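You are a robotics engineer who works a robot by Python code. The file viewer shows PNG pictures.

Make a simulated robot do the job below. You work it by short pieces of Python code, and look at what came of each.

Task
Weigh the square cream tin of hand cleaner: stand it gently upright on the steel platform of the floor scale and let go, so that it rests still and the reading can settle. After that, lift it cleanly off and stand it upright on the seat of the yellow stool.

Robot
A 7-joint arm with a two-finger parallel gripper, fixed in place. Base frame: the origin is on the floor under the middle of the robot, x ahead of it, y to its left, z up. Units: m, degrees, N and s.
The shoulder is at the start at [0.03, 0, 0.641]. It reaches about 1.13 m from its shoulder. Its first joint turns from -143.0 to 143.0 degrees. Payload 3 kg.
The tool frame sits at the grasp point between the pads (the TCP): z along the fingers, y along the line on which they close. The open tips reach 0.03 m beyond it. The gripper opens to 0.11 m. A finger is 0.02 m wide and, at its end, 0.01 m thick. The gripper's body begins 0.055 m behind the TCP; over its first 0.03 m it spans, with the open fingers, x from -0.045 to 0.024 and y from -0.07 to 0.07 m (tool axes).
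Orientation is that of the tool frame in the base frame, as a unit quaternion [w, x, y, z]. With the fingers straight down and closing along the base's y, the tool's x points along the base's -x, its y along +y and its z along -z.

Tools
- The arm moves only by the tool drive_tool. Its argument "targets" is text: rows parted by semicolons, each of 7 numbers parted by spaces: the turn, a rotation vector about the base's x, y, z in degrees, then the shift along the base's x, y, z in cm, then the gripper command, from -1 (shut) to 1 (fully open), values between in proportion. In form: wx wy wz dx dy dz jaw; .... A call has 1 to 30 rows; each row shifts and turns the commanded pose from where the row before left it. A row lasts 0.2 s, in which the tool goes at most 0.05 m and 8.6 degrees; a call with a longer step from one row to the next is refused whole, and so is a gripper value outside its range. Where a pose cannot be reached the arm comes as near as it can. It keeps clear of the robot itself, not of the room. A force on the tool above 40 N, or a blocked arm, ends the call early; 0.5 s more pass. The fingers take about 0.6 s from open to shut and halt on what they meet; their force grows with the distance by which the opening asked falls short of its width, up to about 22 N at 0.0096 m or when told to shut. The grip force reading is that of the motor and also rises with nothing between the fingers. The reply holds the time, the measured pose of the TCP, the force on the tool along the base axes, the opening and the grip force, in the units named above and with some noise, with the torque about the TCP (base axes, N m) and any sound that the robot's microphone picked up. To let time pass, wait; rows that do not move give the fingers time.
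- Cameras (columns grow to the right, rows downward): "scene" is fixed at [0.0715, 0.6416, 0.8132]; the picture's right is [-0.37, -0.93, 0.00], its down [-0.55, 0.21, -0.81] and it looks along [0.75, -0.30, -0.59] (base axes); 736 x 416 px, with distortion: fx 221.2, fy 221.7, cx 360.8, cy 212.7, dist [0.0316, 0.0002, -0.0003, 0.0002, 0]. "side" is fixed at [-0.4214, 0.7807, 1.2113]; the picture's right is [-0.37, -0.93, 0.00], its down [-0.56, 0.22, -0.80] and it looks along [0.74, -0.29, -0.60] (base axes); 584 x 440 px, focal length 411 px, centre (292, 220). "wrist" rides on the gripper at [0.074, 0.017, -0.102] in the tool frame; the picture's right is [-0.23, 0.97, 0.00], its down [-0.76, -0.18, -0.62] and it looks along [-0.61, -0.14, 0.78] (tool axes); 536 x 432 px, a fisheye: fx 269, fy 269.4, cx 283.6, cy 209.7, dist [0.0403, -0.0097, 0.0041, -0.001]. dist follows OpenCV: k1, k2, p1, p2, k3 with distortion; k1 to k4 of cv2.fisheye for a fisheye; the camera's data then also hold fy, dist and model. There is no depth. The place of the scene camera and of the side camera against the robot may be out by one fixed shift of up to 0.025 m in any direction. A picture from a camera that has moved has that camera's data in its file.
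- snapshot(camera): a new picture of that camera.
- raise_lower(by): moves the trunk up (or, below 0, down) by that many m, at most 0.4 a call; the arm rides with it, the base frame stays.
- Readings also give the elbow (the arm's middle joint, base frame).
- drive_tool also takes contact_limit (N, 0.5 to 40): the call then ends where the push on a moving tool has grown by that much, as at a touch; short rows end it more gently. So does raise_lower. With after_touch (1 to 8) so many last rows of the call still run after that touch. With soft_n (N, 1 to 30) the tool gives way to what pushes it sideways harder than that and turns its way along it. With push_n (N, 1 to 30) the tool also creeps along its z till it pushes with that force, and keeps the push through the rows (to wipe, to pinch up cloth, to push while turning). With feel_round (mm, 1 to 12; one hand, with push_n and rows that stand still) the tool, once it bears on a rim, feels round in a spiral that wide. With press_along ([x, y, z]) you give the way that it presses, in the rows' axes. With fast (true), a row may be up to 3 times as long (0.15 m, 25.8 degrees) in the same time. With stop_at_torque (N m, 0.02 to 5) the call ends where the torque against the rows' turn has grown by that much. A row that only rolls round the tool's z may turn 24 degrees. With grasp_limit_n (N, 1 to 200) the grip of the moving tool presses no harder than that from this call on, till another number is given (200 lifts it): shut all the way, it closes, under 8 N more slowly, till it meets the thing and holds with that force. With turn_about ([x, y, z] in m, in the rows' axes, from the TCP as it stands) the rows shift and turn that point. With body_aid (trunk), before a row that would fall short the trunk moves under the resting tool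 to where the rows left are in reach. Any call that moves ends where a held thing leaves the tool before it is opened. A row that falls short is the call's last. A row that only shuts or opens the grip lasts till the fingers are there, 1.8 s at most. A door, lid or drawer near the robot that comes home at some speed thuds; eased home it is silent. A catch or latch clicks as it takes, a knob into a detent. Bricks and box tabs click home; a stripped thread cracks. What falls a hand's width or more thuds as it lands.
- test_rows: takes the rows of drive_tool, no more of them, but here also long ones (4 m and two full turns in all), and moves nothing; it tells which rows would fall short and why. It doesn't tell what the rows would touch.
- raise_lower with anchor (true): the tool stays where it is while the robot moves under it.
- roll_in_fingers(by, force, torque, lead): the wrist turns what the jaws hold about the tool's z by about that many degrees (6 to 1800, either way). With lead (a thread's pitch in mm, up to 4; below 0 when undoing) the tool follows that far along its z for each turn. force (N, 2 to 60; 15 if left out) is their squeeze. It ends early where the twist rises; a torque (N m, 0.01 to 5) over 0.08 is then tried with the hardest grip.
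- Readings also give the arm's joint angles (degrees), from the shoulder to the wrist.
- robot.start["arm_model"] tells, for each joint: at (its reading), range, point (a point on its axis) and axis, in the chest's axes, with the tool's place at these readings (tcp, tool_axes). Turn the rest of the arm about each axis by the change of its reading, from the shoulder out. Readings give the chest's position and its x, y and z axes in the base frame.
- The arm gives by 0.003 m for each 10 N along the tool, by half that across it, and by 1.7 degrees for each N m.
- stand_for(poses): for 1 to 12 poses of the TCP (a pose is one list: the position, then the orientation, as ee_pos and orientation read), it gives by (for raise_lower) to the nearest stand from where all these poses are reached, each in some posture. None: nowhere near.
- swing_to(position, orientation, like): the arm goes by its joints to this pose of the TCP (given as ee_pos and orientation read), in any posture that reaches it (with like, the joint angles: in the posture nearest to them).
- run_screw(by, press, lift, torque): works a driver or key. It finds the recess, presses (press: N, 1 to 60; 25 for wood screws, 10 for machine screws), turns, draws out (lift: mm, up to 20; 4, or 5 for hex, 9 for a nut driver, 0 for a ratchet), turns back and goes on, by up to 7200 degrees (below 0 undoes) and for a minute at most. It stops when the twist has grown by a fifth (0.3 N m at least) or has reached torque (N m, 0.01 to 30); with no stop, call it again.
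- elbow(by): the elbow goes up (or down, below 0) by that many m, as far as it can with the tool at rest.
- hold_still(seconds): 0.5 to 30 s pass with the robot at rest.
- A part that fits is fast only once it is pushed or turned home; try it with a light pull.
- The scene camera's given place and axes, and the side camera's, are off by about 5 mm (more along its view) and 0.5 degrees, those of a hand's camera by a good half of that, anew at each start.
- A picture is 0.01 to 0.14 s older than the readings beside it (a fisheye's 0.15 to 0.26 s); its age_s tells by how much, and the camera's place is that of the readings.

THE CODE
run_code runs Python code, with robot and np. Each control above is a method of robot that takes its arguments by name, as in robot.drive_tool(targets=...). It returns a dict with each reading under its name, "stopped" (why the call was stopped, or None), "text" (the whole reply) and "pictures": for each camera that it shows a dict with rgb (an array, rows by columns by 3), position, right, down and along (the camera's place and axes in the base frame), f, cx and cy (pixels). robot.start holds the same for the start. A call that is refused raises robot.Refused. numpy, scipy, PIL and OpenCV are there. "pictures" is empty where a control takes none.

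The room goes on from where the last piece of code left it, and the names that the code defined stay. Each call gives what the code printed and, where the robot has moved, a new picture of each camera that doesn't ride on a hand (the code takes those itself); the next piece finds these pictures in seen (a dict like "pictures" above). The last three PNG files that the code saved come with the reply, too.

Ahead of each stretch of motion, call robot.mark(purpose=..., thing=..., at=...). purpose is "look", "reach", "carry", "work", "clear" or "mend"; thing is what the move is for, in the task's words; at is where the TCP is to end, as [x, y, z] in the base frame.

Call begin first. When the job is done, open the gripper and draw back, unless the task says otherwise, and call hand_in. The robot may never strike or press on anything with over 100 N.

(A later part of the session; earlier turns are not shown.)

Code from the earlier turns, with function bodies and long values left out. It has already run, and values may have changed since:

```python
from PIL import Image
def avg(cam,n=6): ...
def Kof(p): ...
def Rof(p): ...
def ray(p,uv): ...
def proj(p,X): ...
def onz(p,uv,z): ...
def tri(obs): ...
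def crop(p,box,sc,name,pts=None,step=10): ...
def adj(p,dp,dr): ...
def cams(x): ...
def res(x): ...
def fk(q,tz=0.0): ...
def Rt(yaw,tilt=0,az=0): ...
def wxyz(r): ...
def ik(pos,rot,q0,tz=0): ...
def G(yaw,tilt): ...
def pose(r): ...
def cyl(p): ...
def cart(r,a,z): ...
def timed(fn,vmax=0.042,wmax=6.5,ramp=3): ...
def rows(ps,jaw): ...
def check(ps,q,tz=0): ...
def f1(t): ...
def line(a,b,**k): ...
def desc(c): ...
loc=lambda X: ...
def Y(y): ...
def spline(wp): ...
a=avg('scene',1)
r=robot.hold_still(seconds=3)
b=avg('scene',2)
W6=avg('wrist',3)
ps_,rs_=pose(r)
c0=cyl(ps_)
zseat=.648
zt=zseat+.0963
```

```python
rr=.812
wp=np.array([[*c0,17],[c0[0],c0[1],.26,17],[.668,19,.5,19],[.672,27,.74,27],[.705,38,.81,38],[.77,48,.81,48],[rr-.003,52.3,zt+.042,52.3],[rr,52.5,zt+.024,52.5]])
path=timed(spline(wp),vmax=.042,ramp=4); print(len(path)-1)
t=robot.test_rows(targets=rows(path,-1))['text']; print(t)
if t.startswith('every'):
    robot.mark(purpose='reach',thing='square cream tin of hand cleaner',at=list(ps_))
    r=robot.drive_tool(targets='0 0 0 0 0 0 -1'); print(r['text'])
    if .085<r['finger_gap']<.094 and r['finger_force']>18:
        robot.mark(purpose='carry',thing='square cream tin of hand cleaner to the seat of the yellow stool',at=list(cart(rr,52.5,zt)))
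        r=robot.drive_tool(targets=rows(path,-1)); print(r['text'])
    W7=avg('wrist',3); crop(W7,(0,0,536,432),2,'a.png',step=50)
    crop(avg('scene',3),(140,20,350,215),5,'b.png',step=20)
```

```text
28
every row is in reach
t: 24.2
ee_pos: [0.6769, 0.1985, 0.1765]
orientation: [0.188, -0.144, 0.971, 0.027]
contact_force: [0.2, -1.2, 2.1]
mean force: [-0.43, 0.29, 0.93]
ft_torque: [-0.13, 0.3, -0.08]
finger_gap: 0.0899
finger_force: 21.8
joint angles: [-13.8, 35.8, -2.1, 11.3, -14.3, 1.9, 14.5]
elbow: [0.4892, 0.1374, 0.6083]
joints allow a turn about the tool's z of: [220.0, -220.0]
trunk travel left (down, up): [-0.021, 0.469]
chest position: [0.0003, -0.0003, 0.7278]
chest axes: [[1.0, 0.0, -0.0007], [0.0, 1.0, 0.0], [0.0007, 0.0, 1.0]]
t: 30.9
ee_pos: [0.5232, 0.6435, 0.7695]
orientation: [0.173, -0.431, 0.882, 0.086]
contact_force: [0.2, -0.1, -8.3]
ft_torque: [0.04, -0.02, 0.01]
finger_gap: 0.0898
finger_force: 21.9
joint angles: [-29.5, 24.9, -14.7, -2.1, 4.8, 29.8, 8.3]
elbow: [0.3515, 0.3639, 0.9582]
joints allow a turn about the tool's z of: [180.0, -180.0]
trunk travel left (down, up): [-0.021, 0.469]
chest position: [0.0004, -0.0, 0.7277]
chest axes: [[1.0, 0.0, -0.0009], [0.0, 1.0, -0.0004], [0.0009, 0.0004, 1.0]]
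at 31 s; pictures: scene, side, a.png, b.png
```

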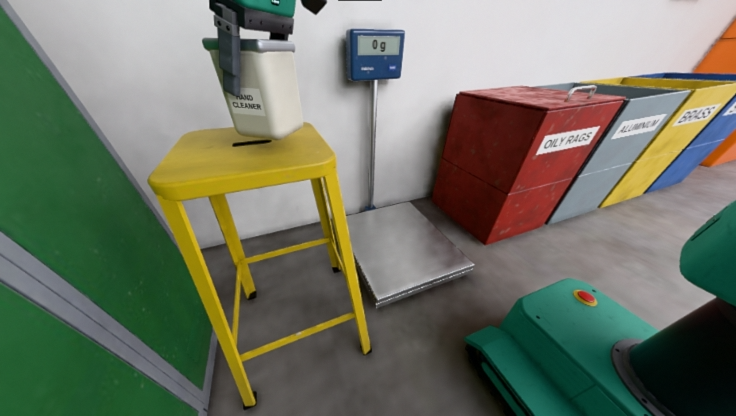

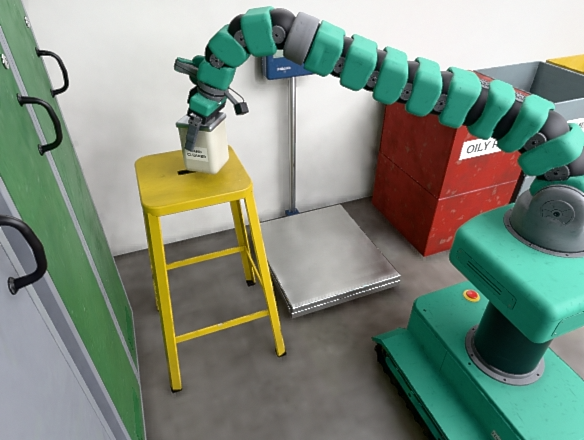

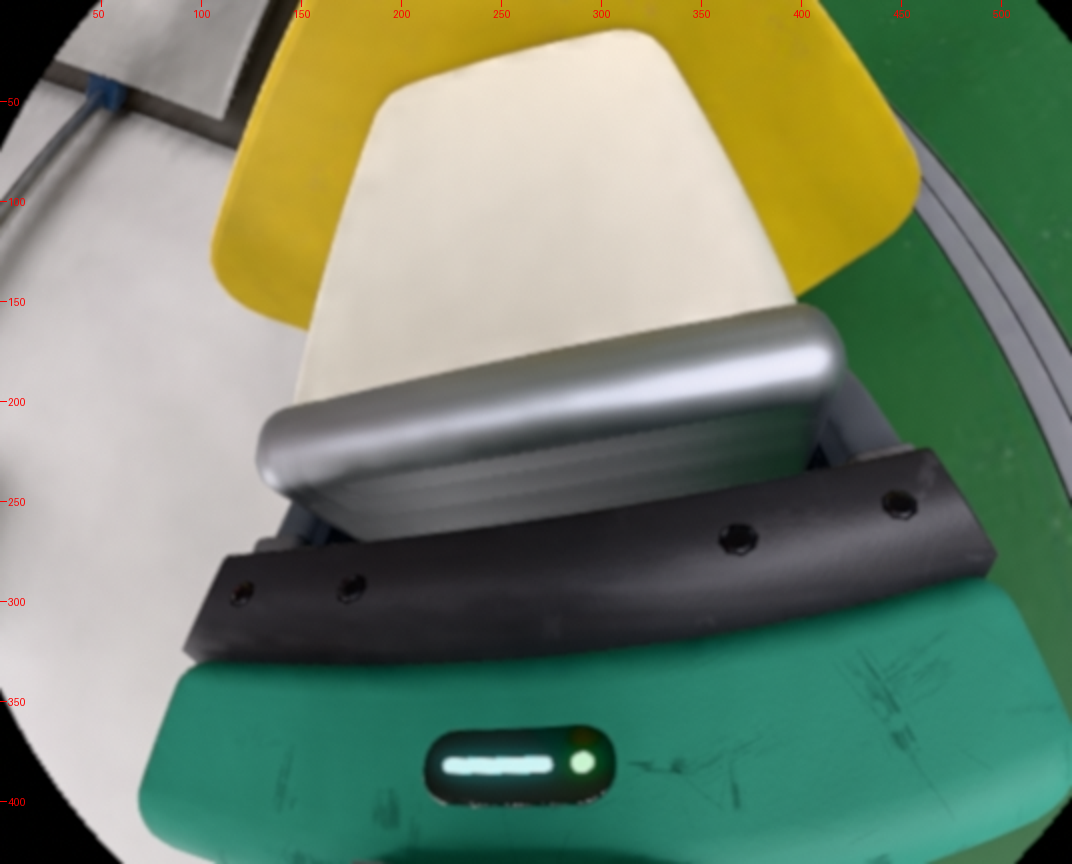

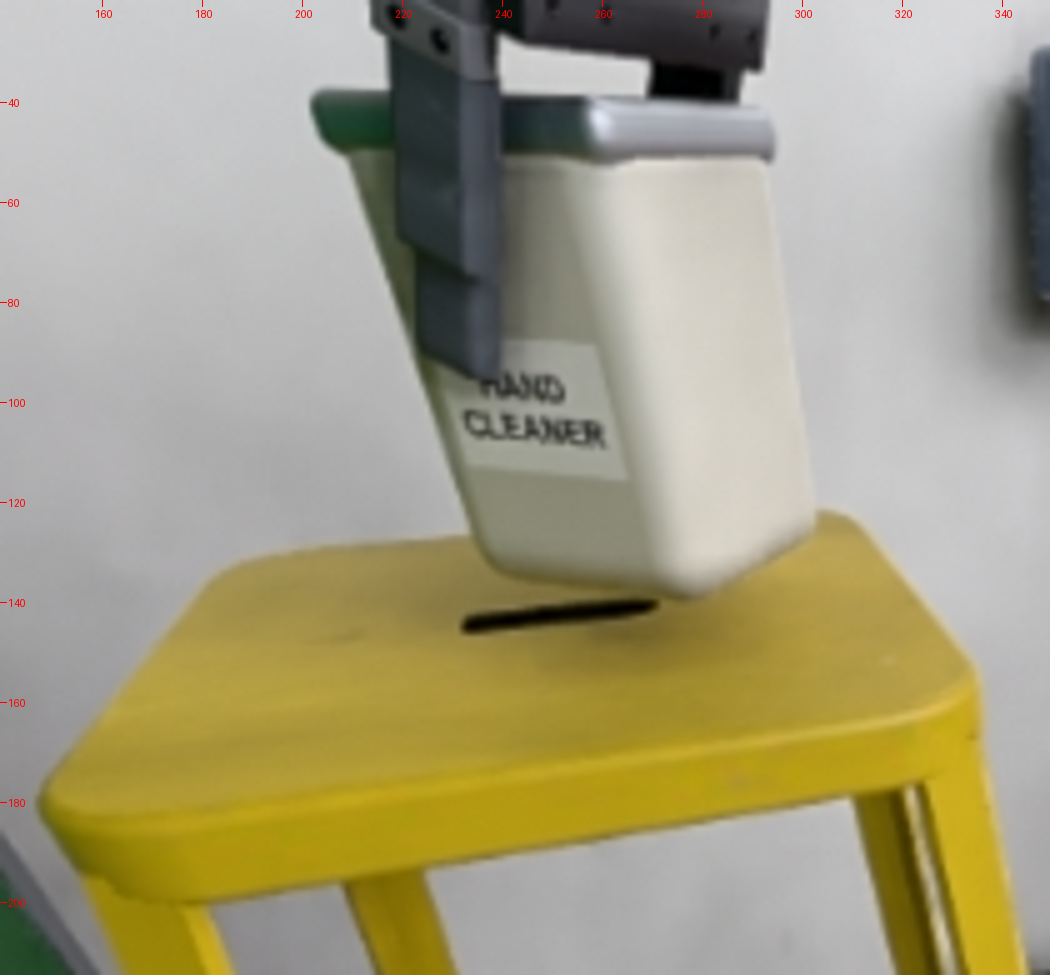

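```python
robot.mark(purpose='carry',thing='square cream tin of hand cleaner onto the seat of the yellow stool',at=[.523,.644,.746])
r=robot.drive_tool(targets='; '.join(['0 0 0 0 0 -0.4 -1']*3+['0 0 0 0 0 -0.3 -1']+['0 0 0 0 0 -0.18 -1']*11),contact_limit=7); print(r['text'])
crop(avg('scene',3),(140,20,350,215),5,'b.png',step=20)
```

```text
t: 33.6
ee_pos: [0.5221, 0.643, 0.7462]
orientation: [0.169, -0.432, 0.882, 0.084]
contact_force: [1.2, 1.4, -5.6]
ft_torque: [-0.12, 0.0, -0.04]
finger_gap: 0.0898
finger_force: 21.5
joint angles: [-27.9, 24.5, -16.0, -0.6, 5.6, 28.1, 8.8]
elbow: [0.3501, 0.3661, 0.9535]
joints allow a turn about the tool's z of: [180.0, -180.0]
trunk travel left (down, up): [-0.021, 0.469]
chest position: [0.0004, -0.0001, 0.7276]
chest axes: [[1.0, 0.0, -0.0008], [0.0, 1.0, -0.0004], [0.0008, 0.0004, 1.0]]
stopped in row 11: the force on the tool changed by as much as was asked; the commanded pose now lies on the row's line, as far along as the tool got
at 34 s; pictures: scene, side, b.png
```

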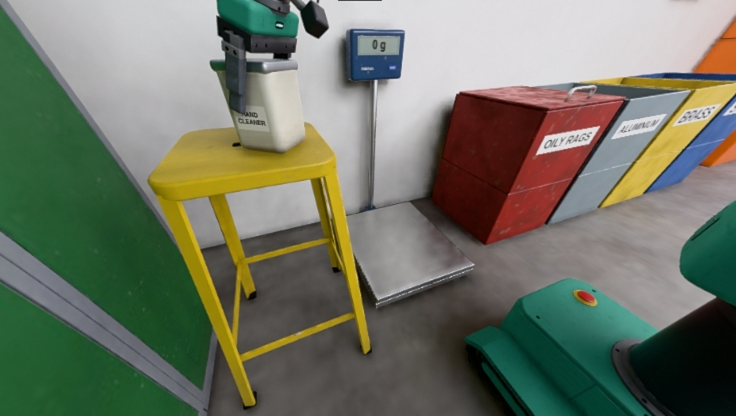

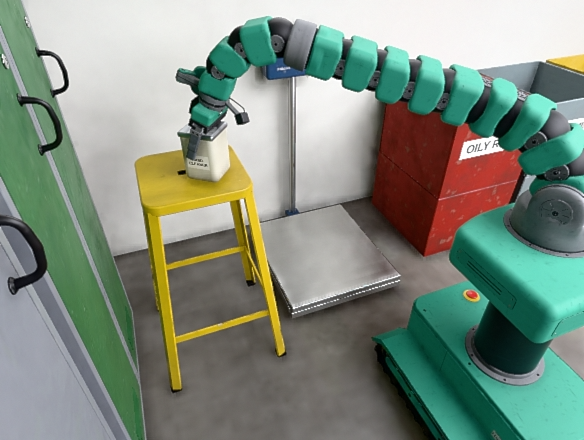

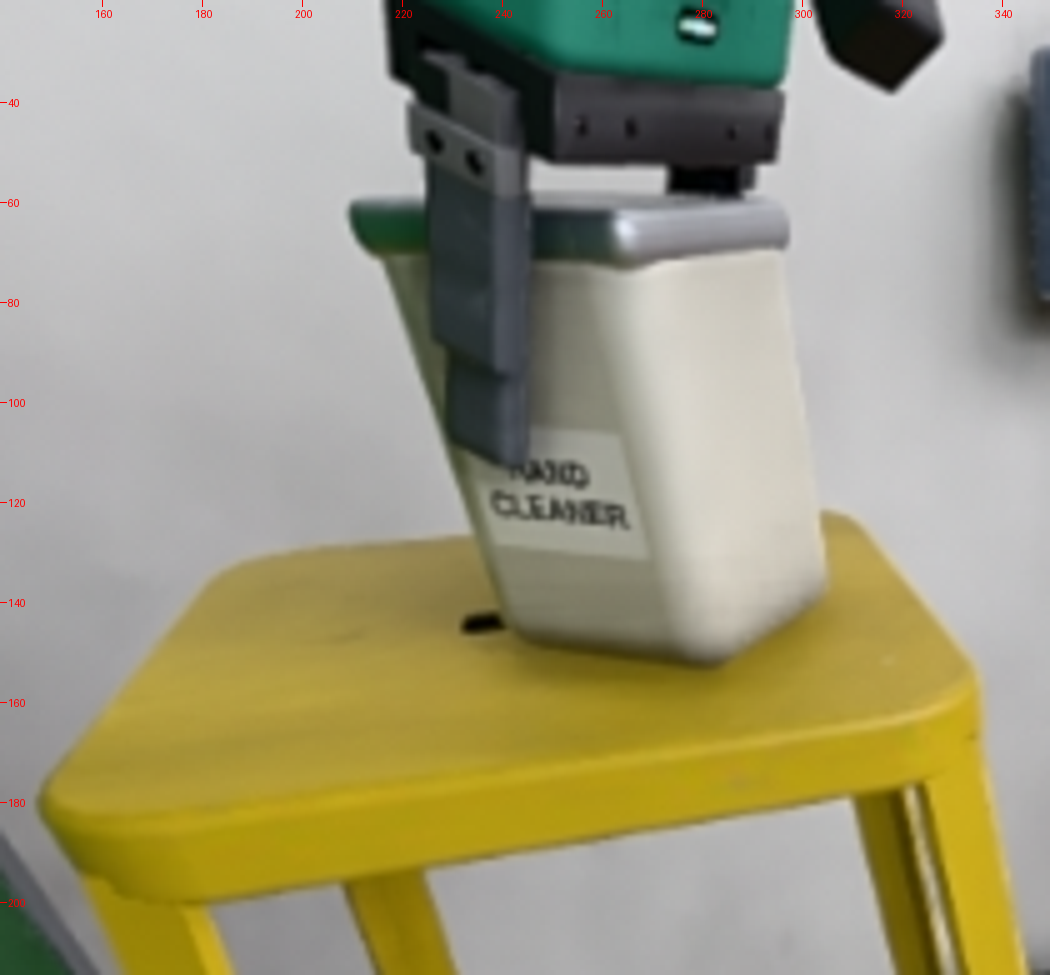

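```python
p,rot=pose(r)
e=np.array([np.cos(np.radians(52.3)),np.sin(np.radians(52.3)),0])
back=p-e*.10+np.array([0,0,.14])
path=line((p,rot),(back,rot),vmax=.03,ramp=3)
t=robot.test_rows(targets=rows(path,1))['text']; print(len(path)-1,t)
if t.startswith('every'):
    robot.mark(purpose='clear',thing='square cream tin of hand cleaner on the yellow stool',at=list(back))
    r=robot.drive_tool(targets='0 0 0 0 0 -0.1 -1; 0 0 0 0 0 0 1'); print(r['text'])
    if r['finger_gap']>.107:
        r=robot.drive_tool(targets=rows(path,1)); print(r['text'])
    crop(avg('wrist',2),(0,0,536,432),2,'a.png',step=50)
    crop(avg('scene',3),(140,20,350,215),5,'b.png',step=20)
```

```text
9 every row is in reach
t: 35.1
ee_pos: [0.5233, 0.6431, 0.7452]
orientation: [0.169, -0.432, 0.882, 0.085]
contact_force: [0.2, 0.1, -0.2]
ft_torque: [-0.02, -0.02, -0.01]
finger_gap: 0.1099
finger_force: 0.0
joint angles: [-28.1, 24.7, -15.8, -0.7, 5.3, 28.2, 8.7]
elbow: [0.3515, 0.3631, 0.9503]
joints allow a turn about the tool's z of: [180.0, -180.0]
trunk travel left (down, up): [-0.021, 0.469]
chest position: [0.0002, -0.0002, 0.7277]
chest axes: [[1.0, 0.0, -0.0006], [0.0, 1.0, -0.0001], [0.0006, 0.0001, 1.0]]
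t: 37.3
ee_pos: [0.4616, 0.5636, 0.8863]
orientation: [0.171, -0.431, 0.882, 0.085]
contact_force: [-0.8, -0.4, 0.1]
ft_torque: [-0.02, 0.02, 0.02]
finger_gap: 0.1099
finger_force: 0.1
joint angles: [-22.1, 13.7, -18.0, 7.1, 26.3, 27.0, 2.0]
elbow: [0.2653, 0.2981, 1.1033]
joints allow a turn about the tool's z of: [170.0, -190.0]
trunk travel left (down, up): [-0.021, 0.469]
chest position: [0.0001, -0.0003, 0.7277]
chest axes: [[1.0, 0.0, -0.0004], [0.0, 1.0, 0.0], [0.0004, 0.0, 1.0]]
at 37 s; pictures: scene, side, a.png, b.png
```

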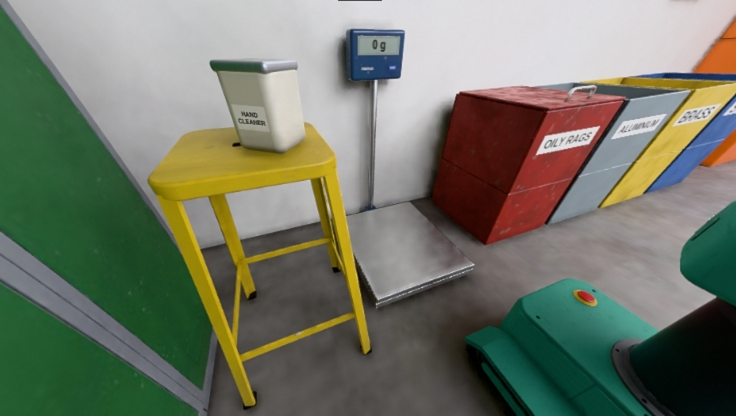

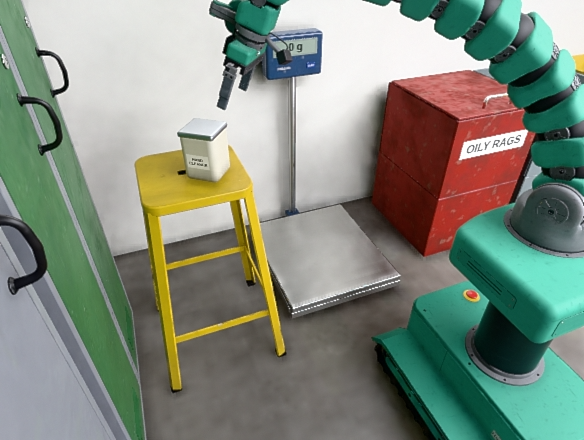

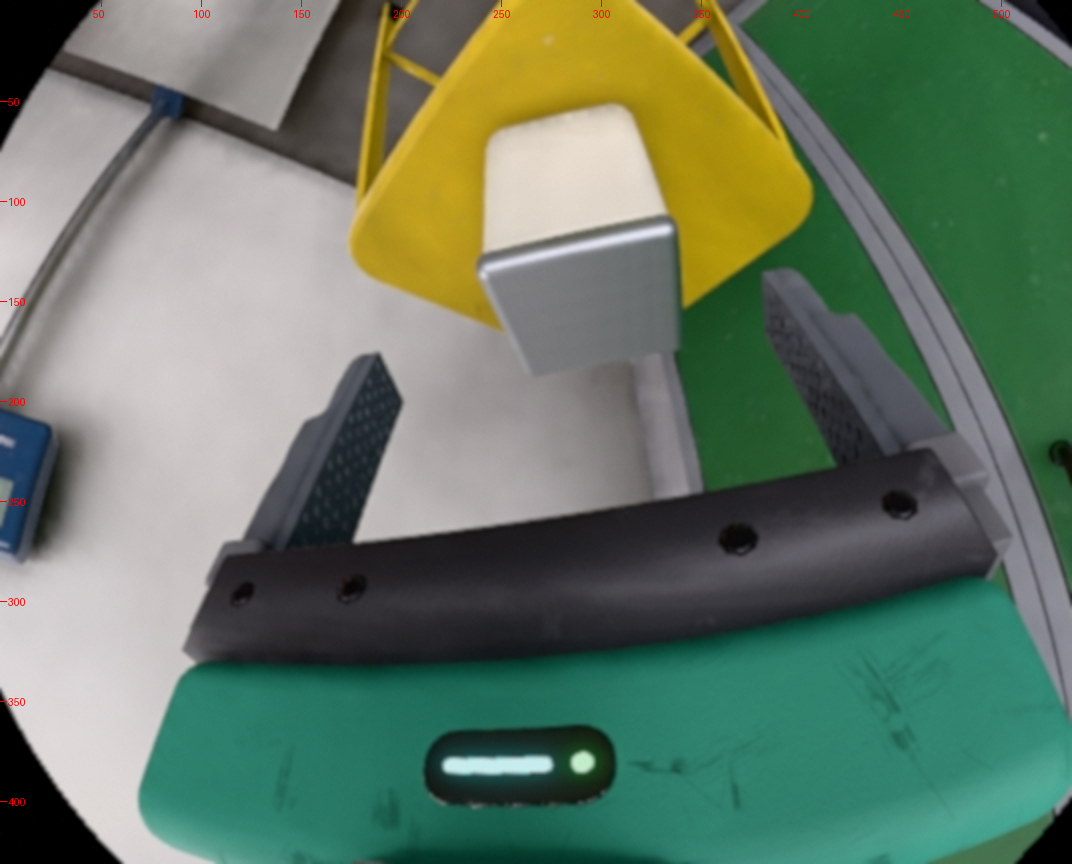

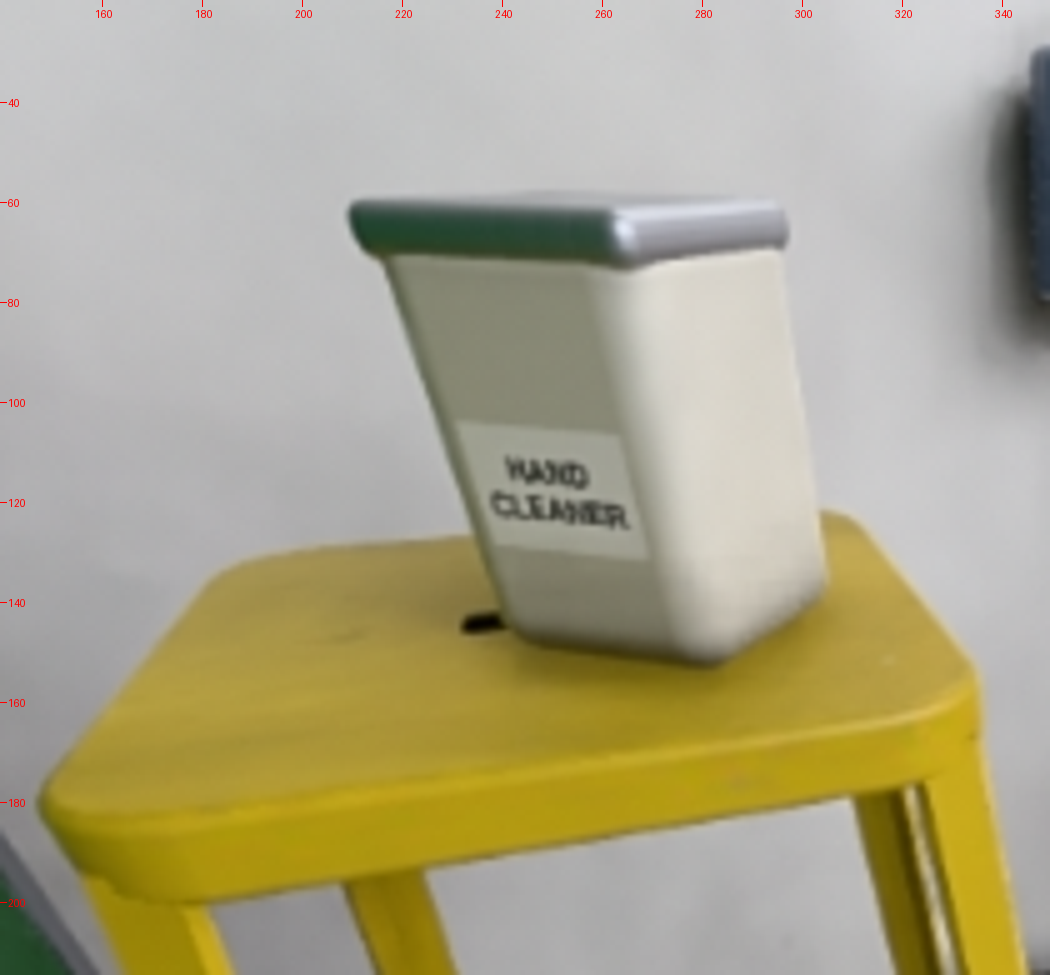

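Request:
hand_in()

```text
Handed in.
```

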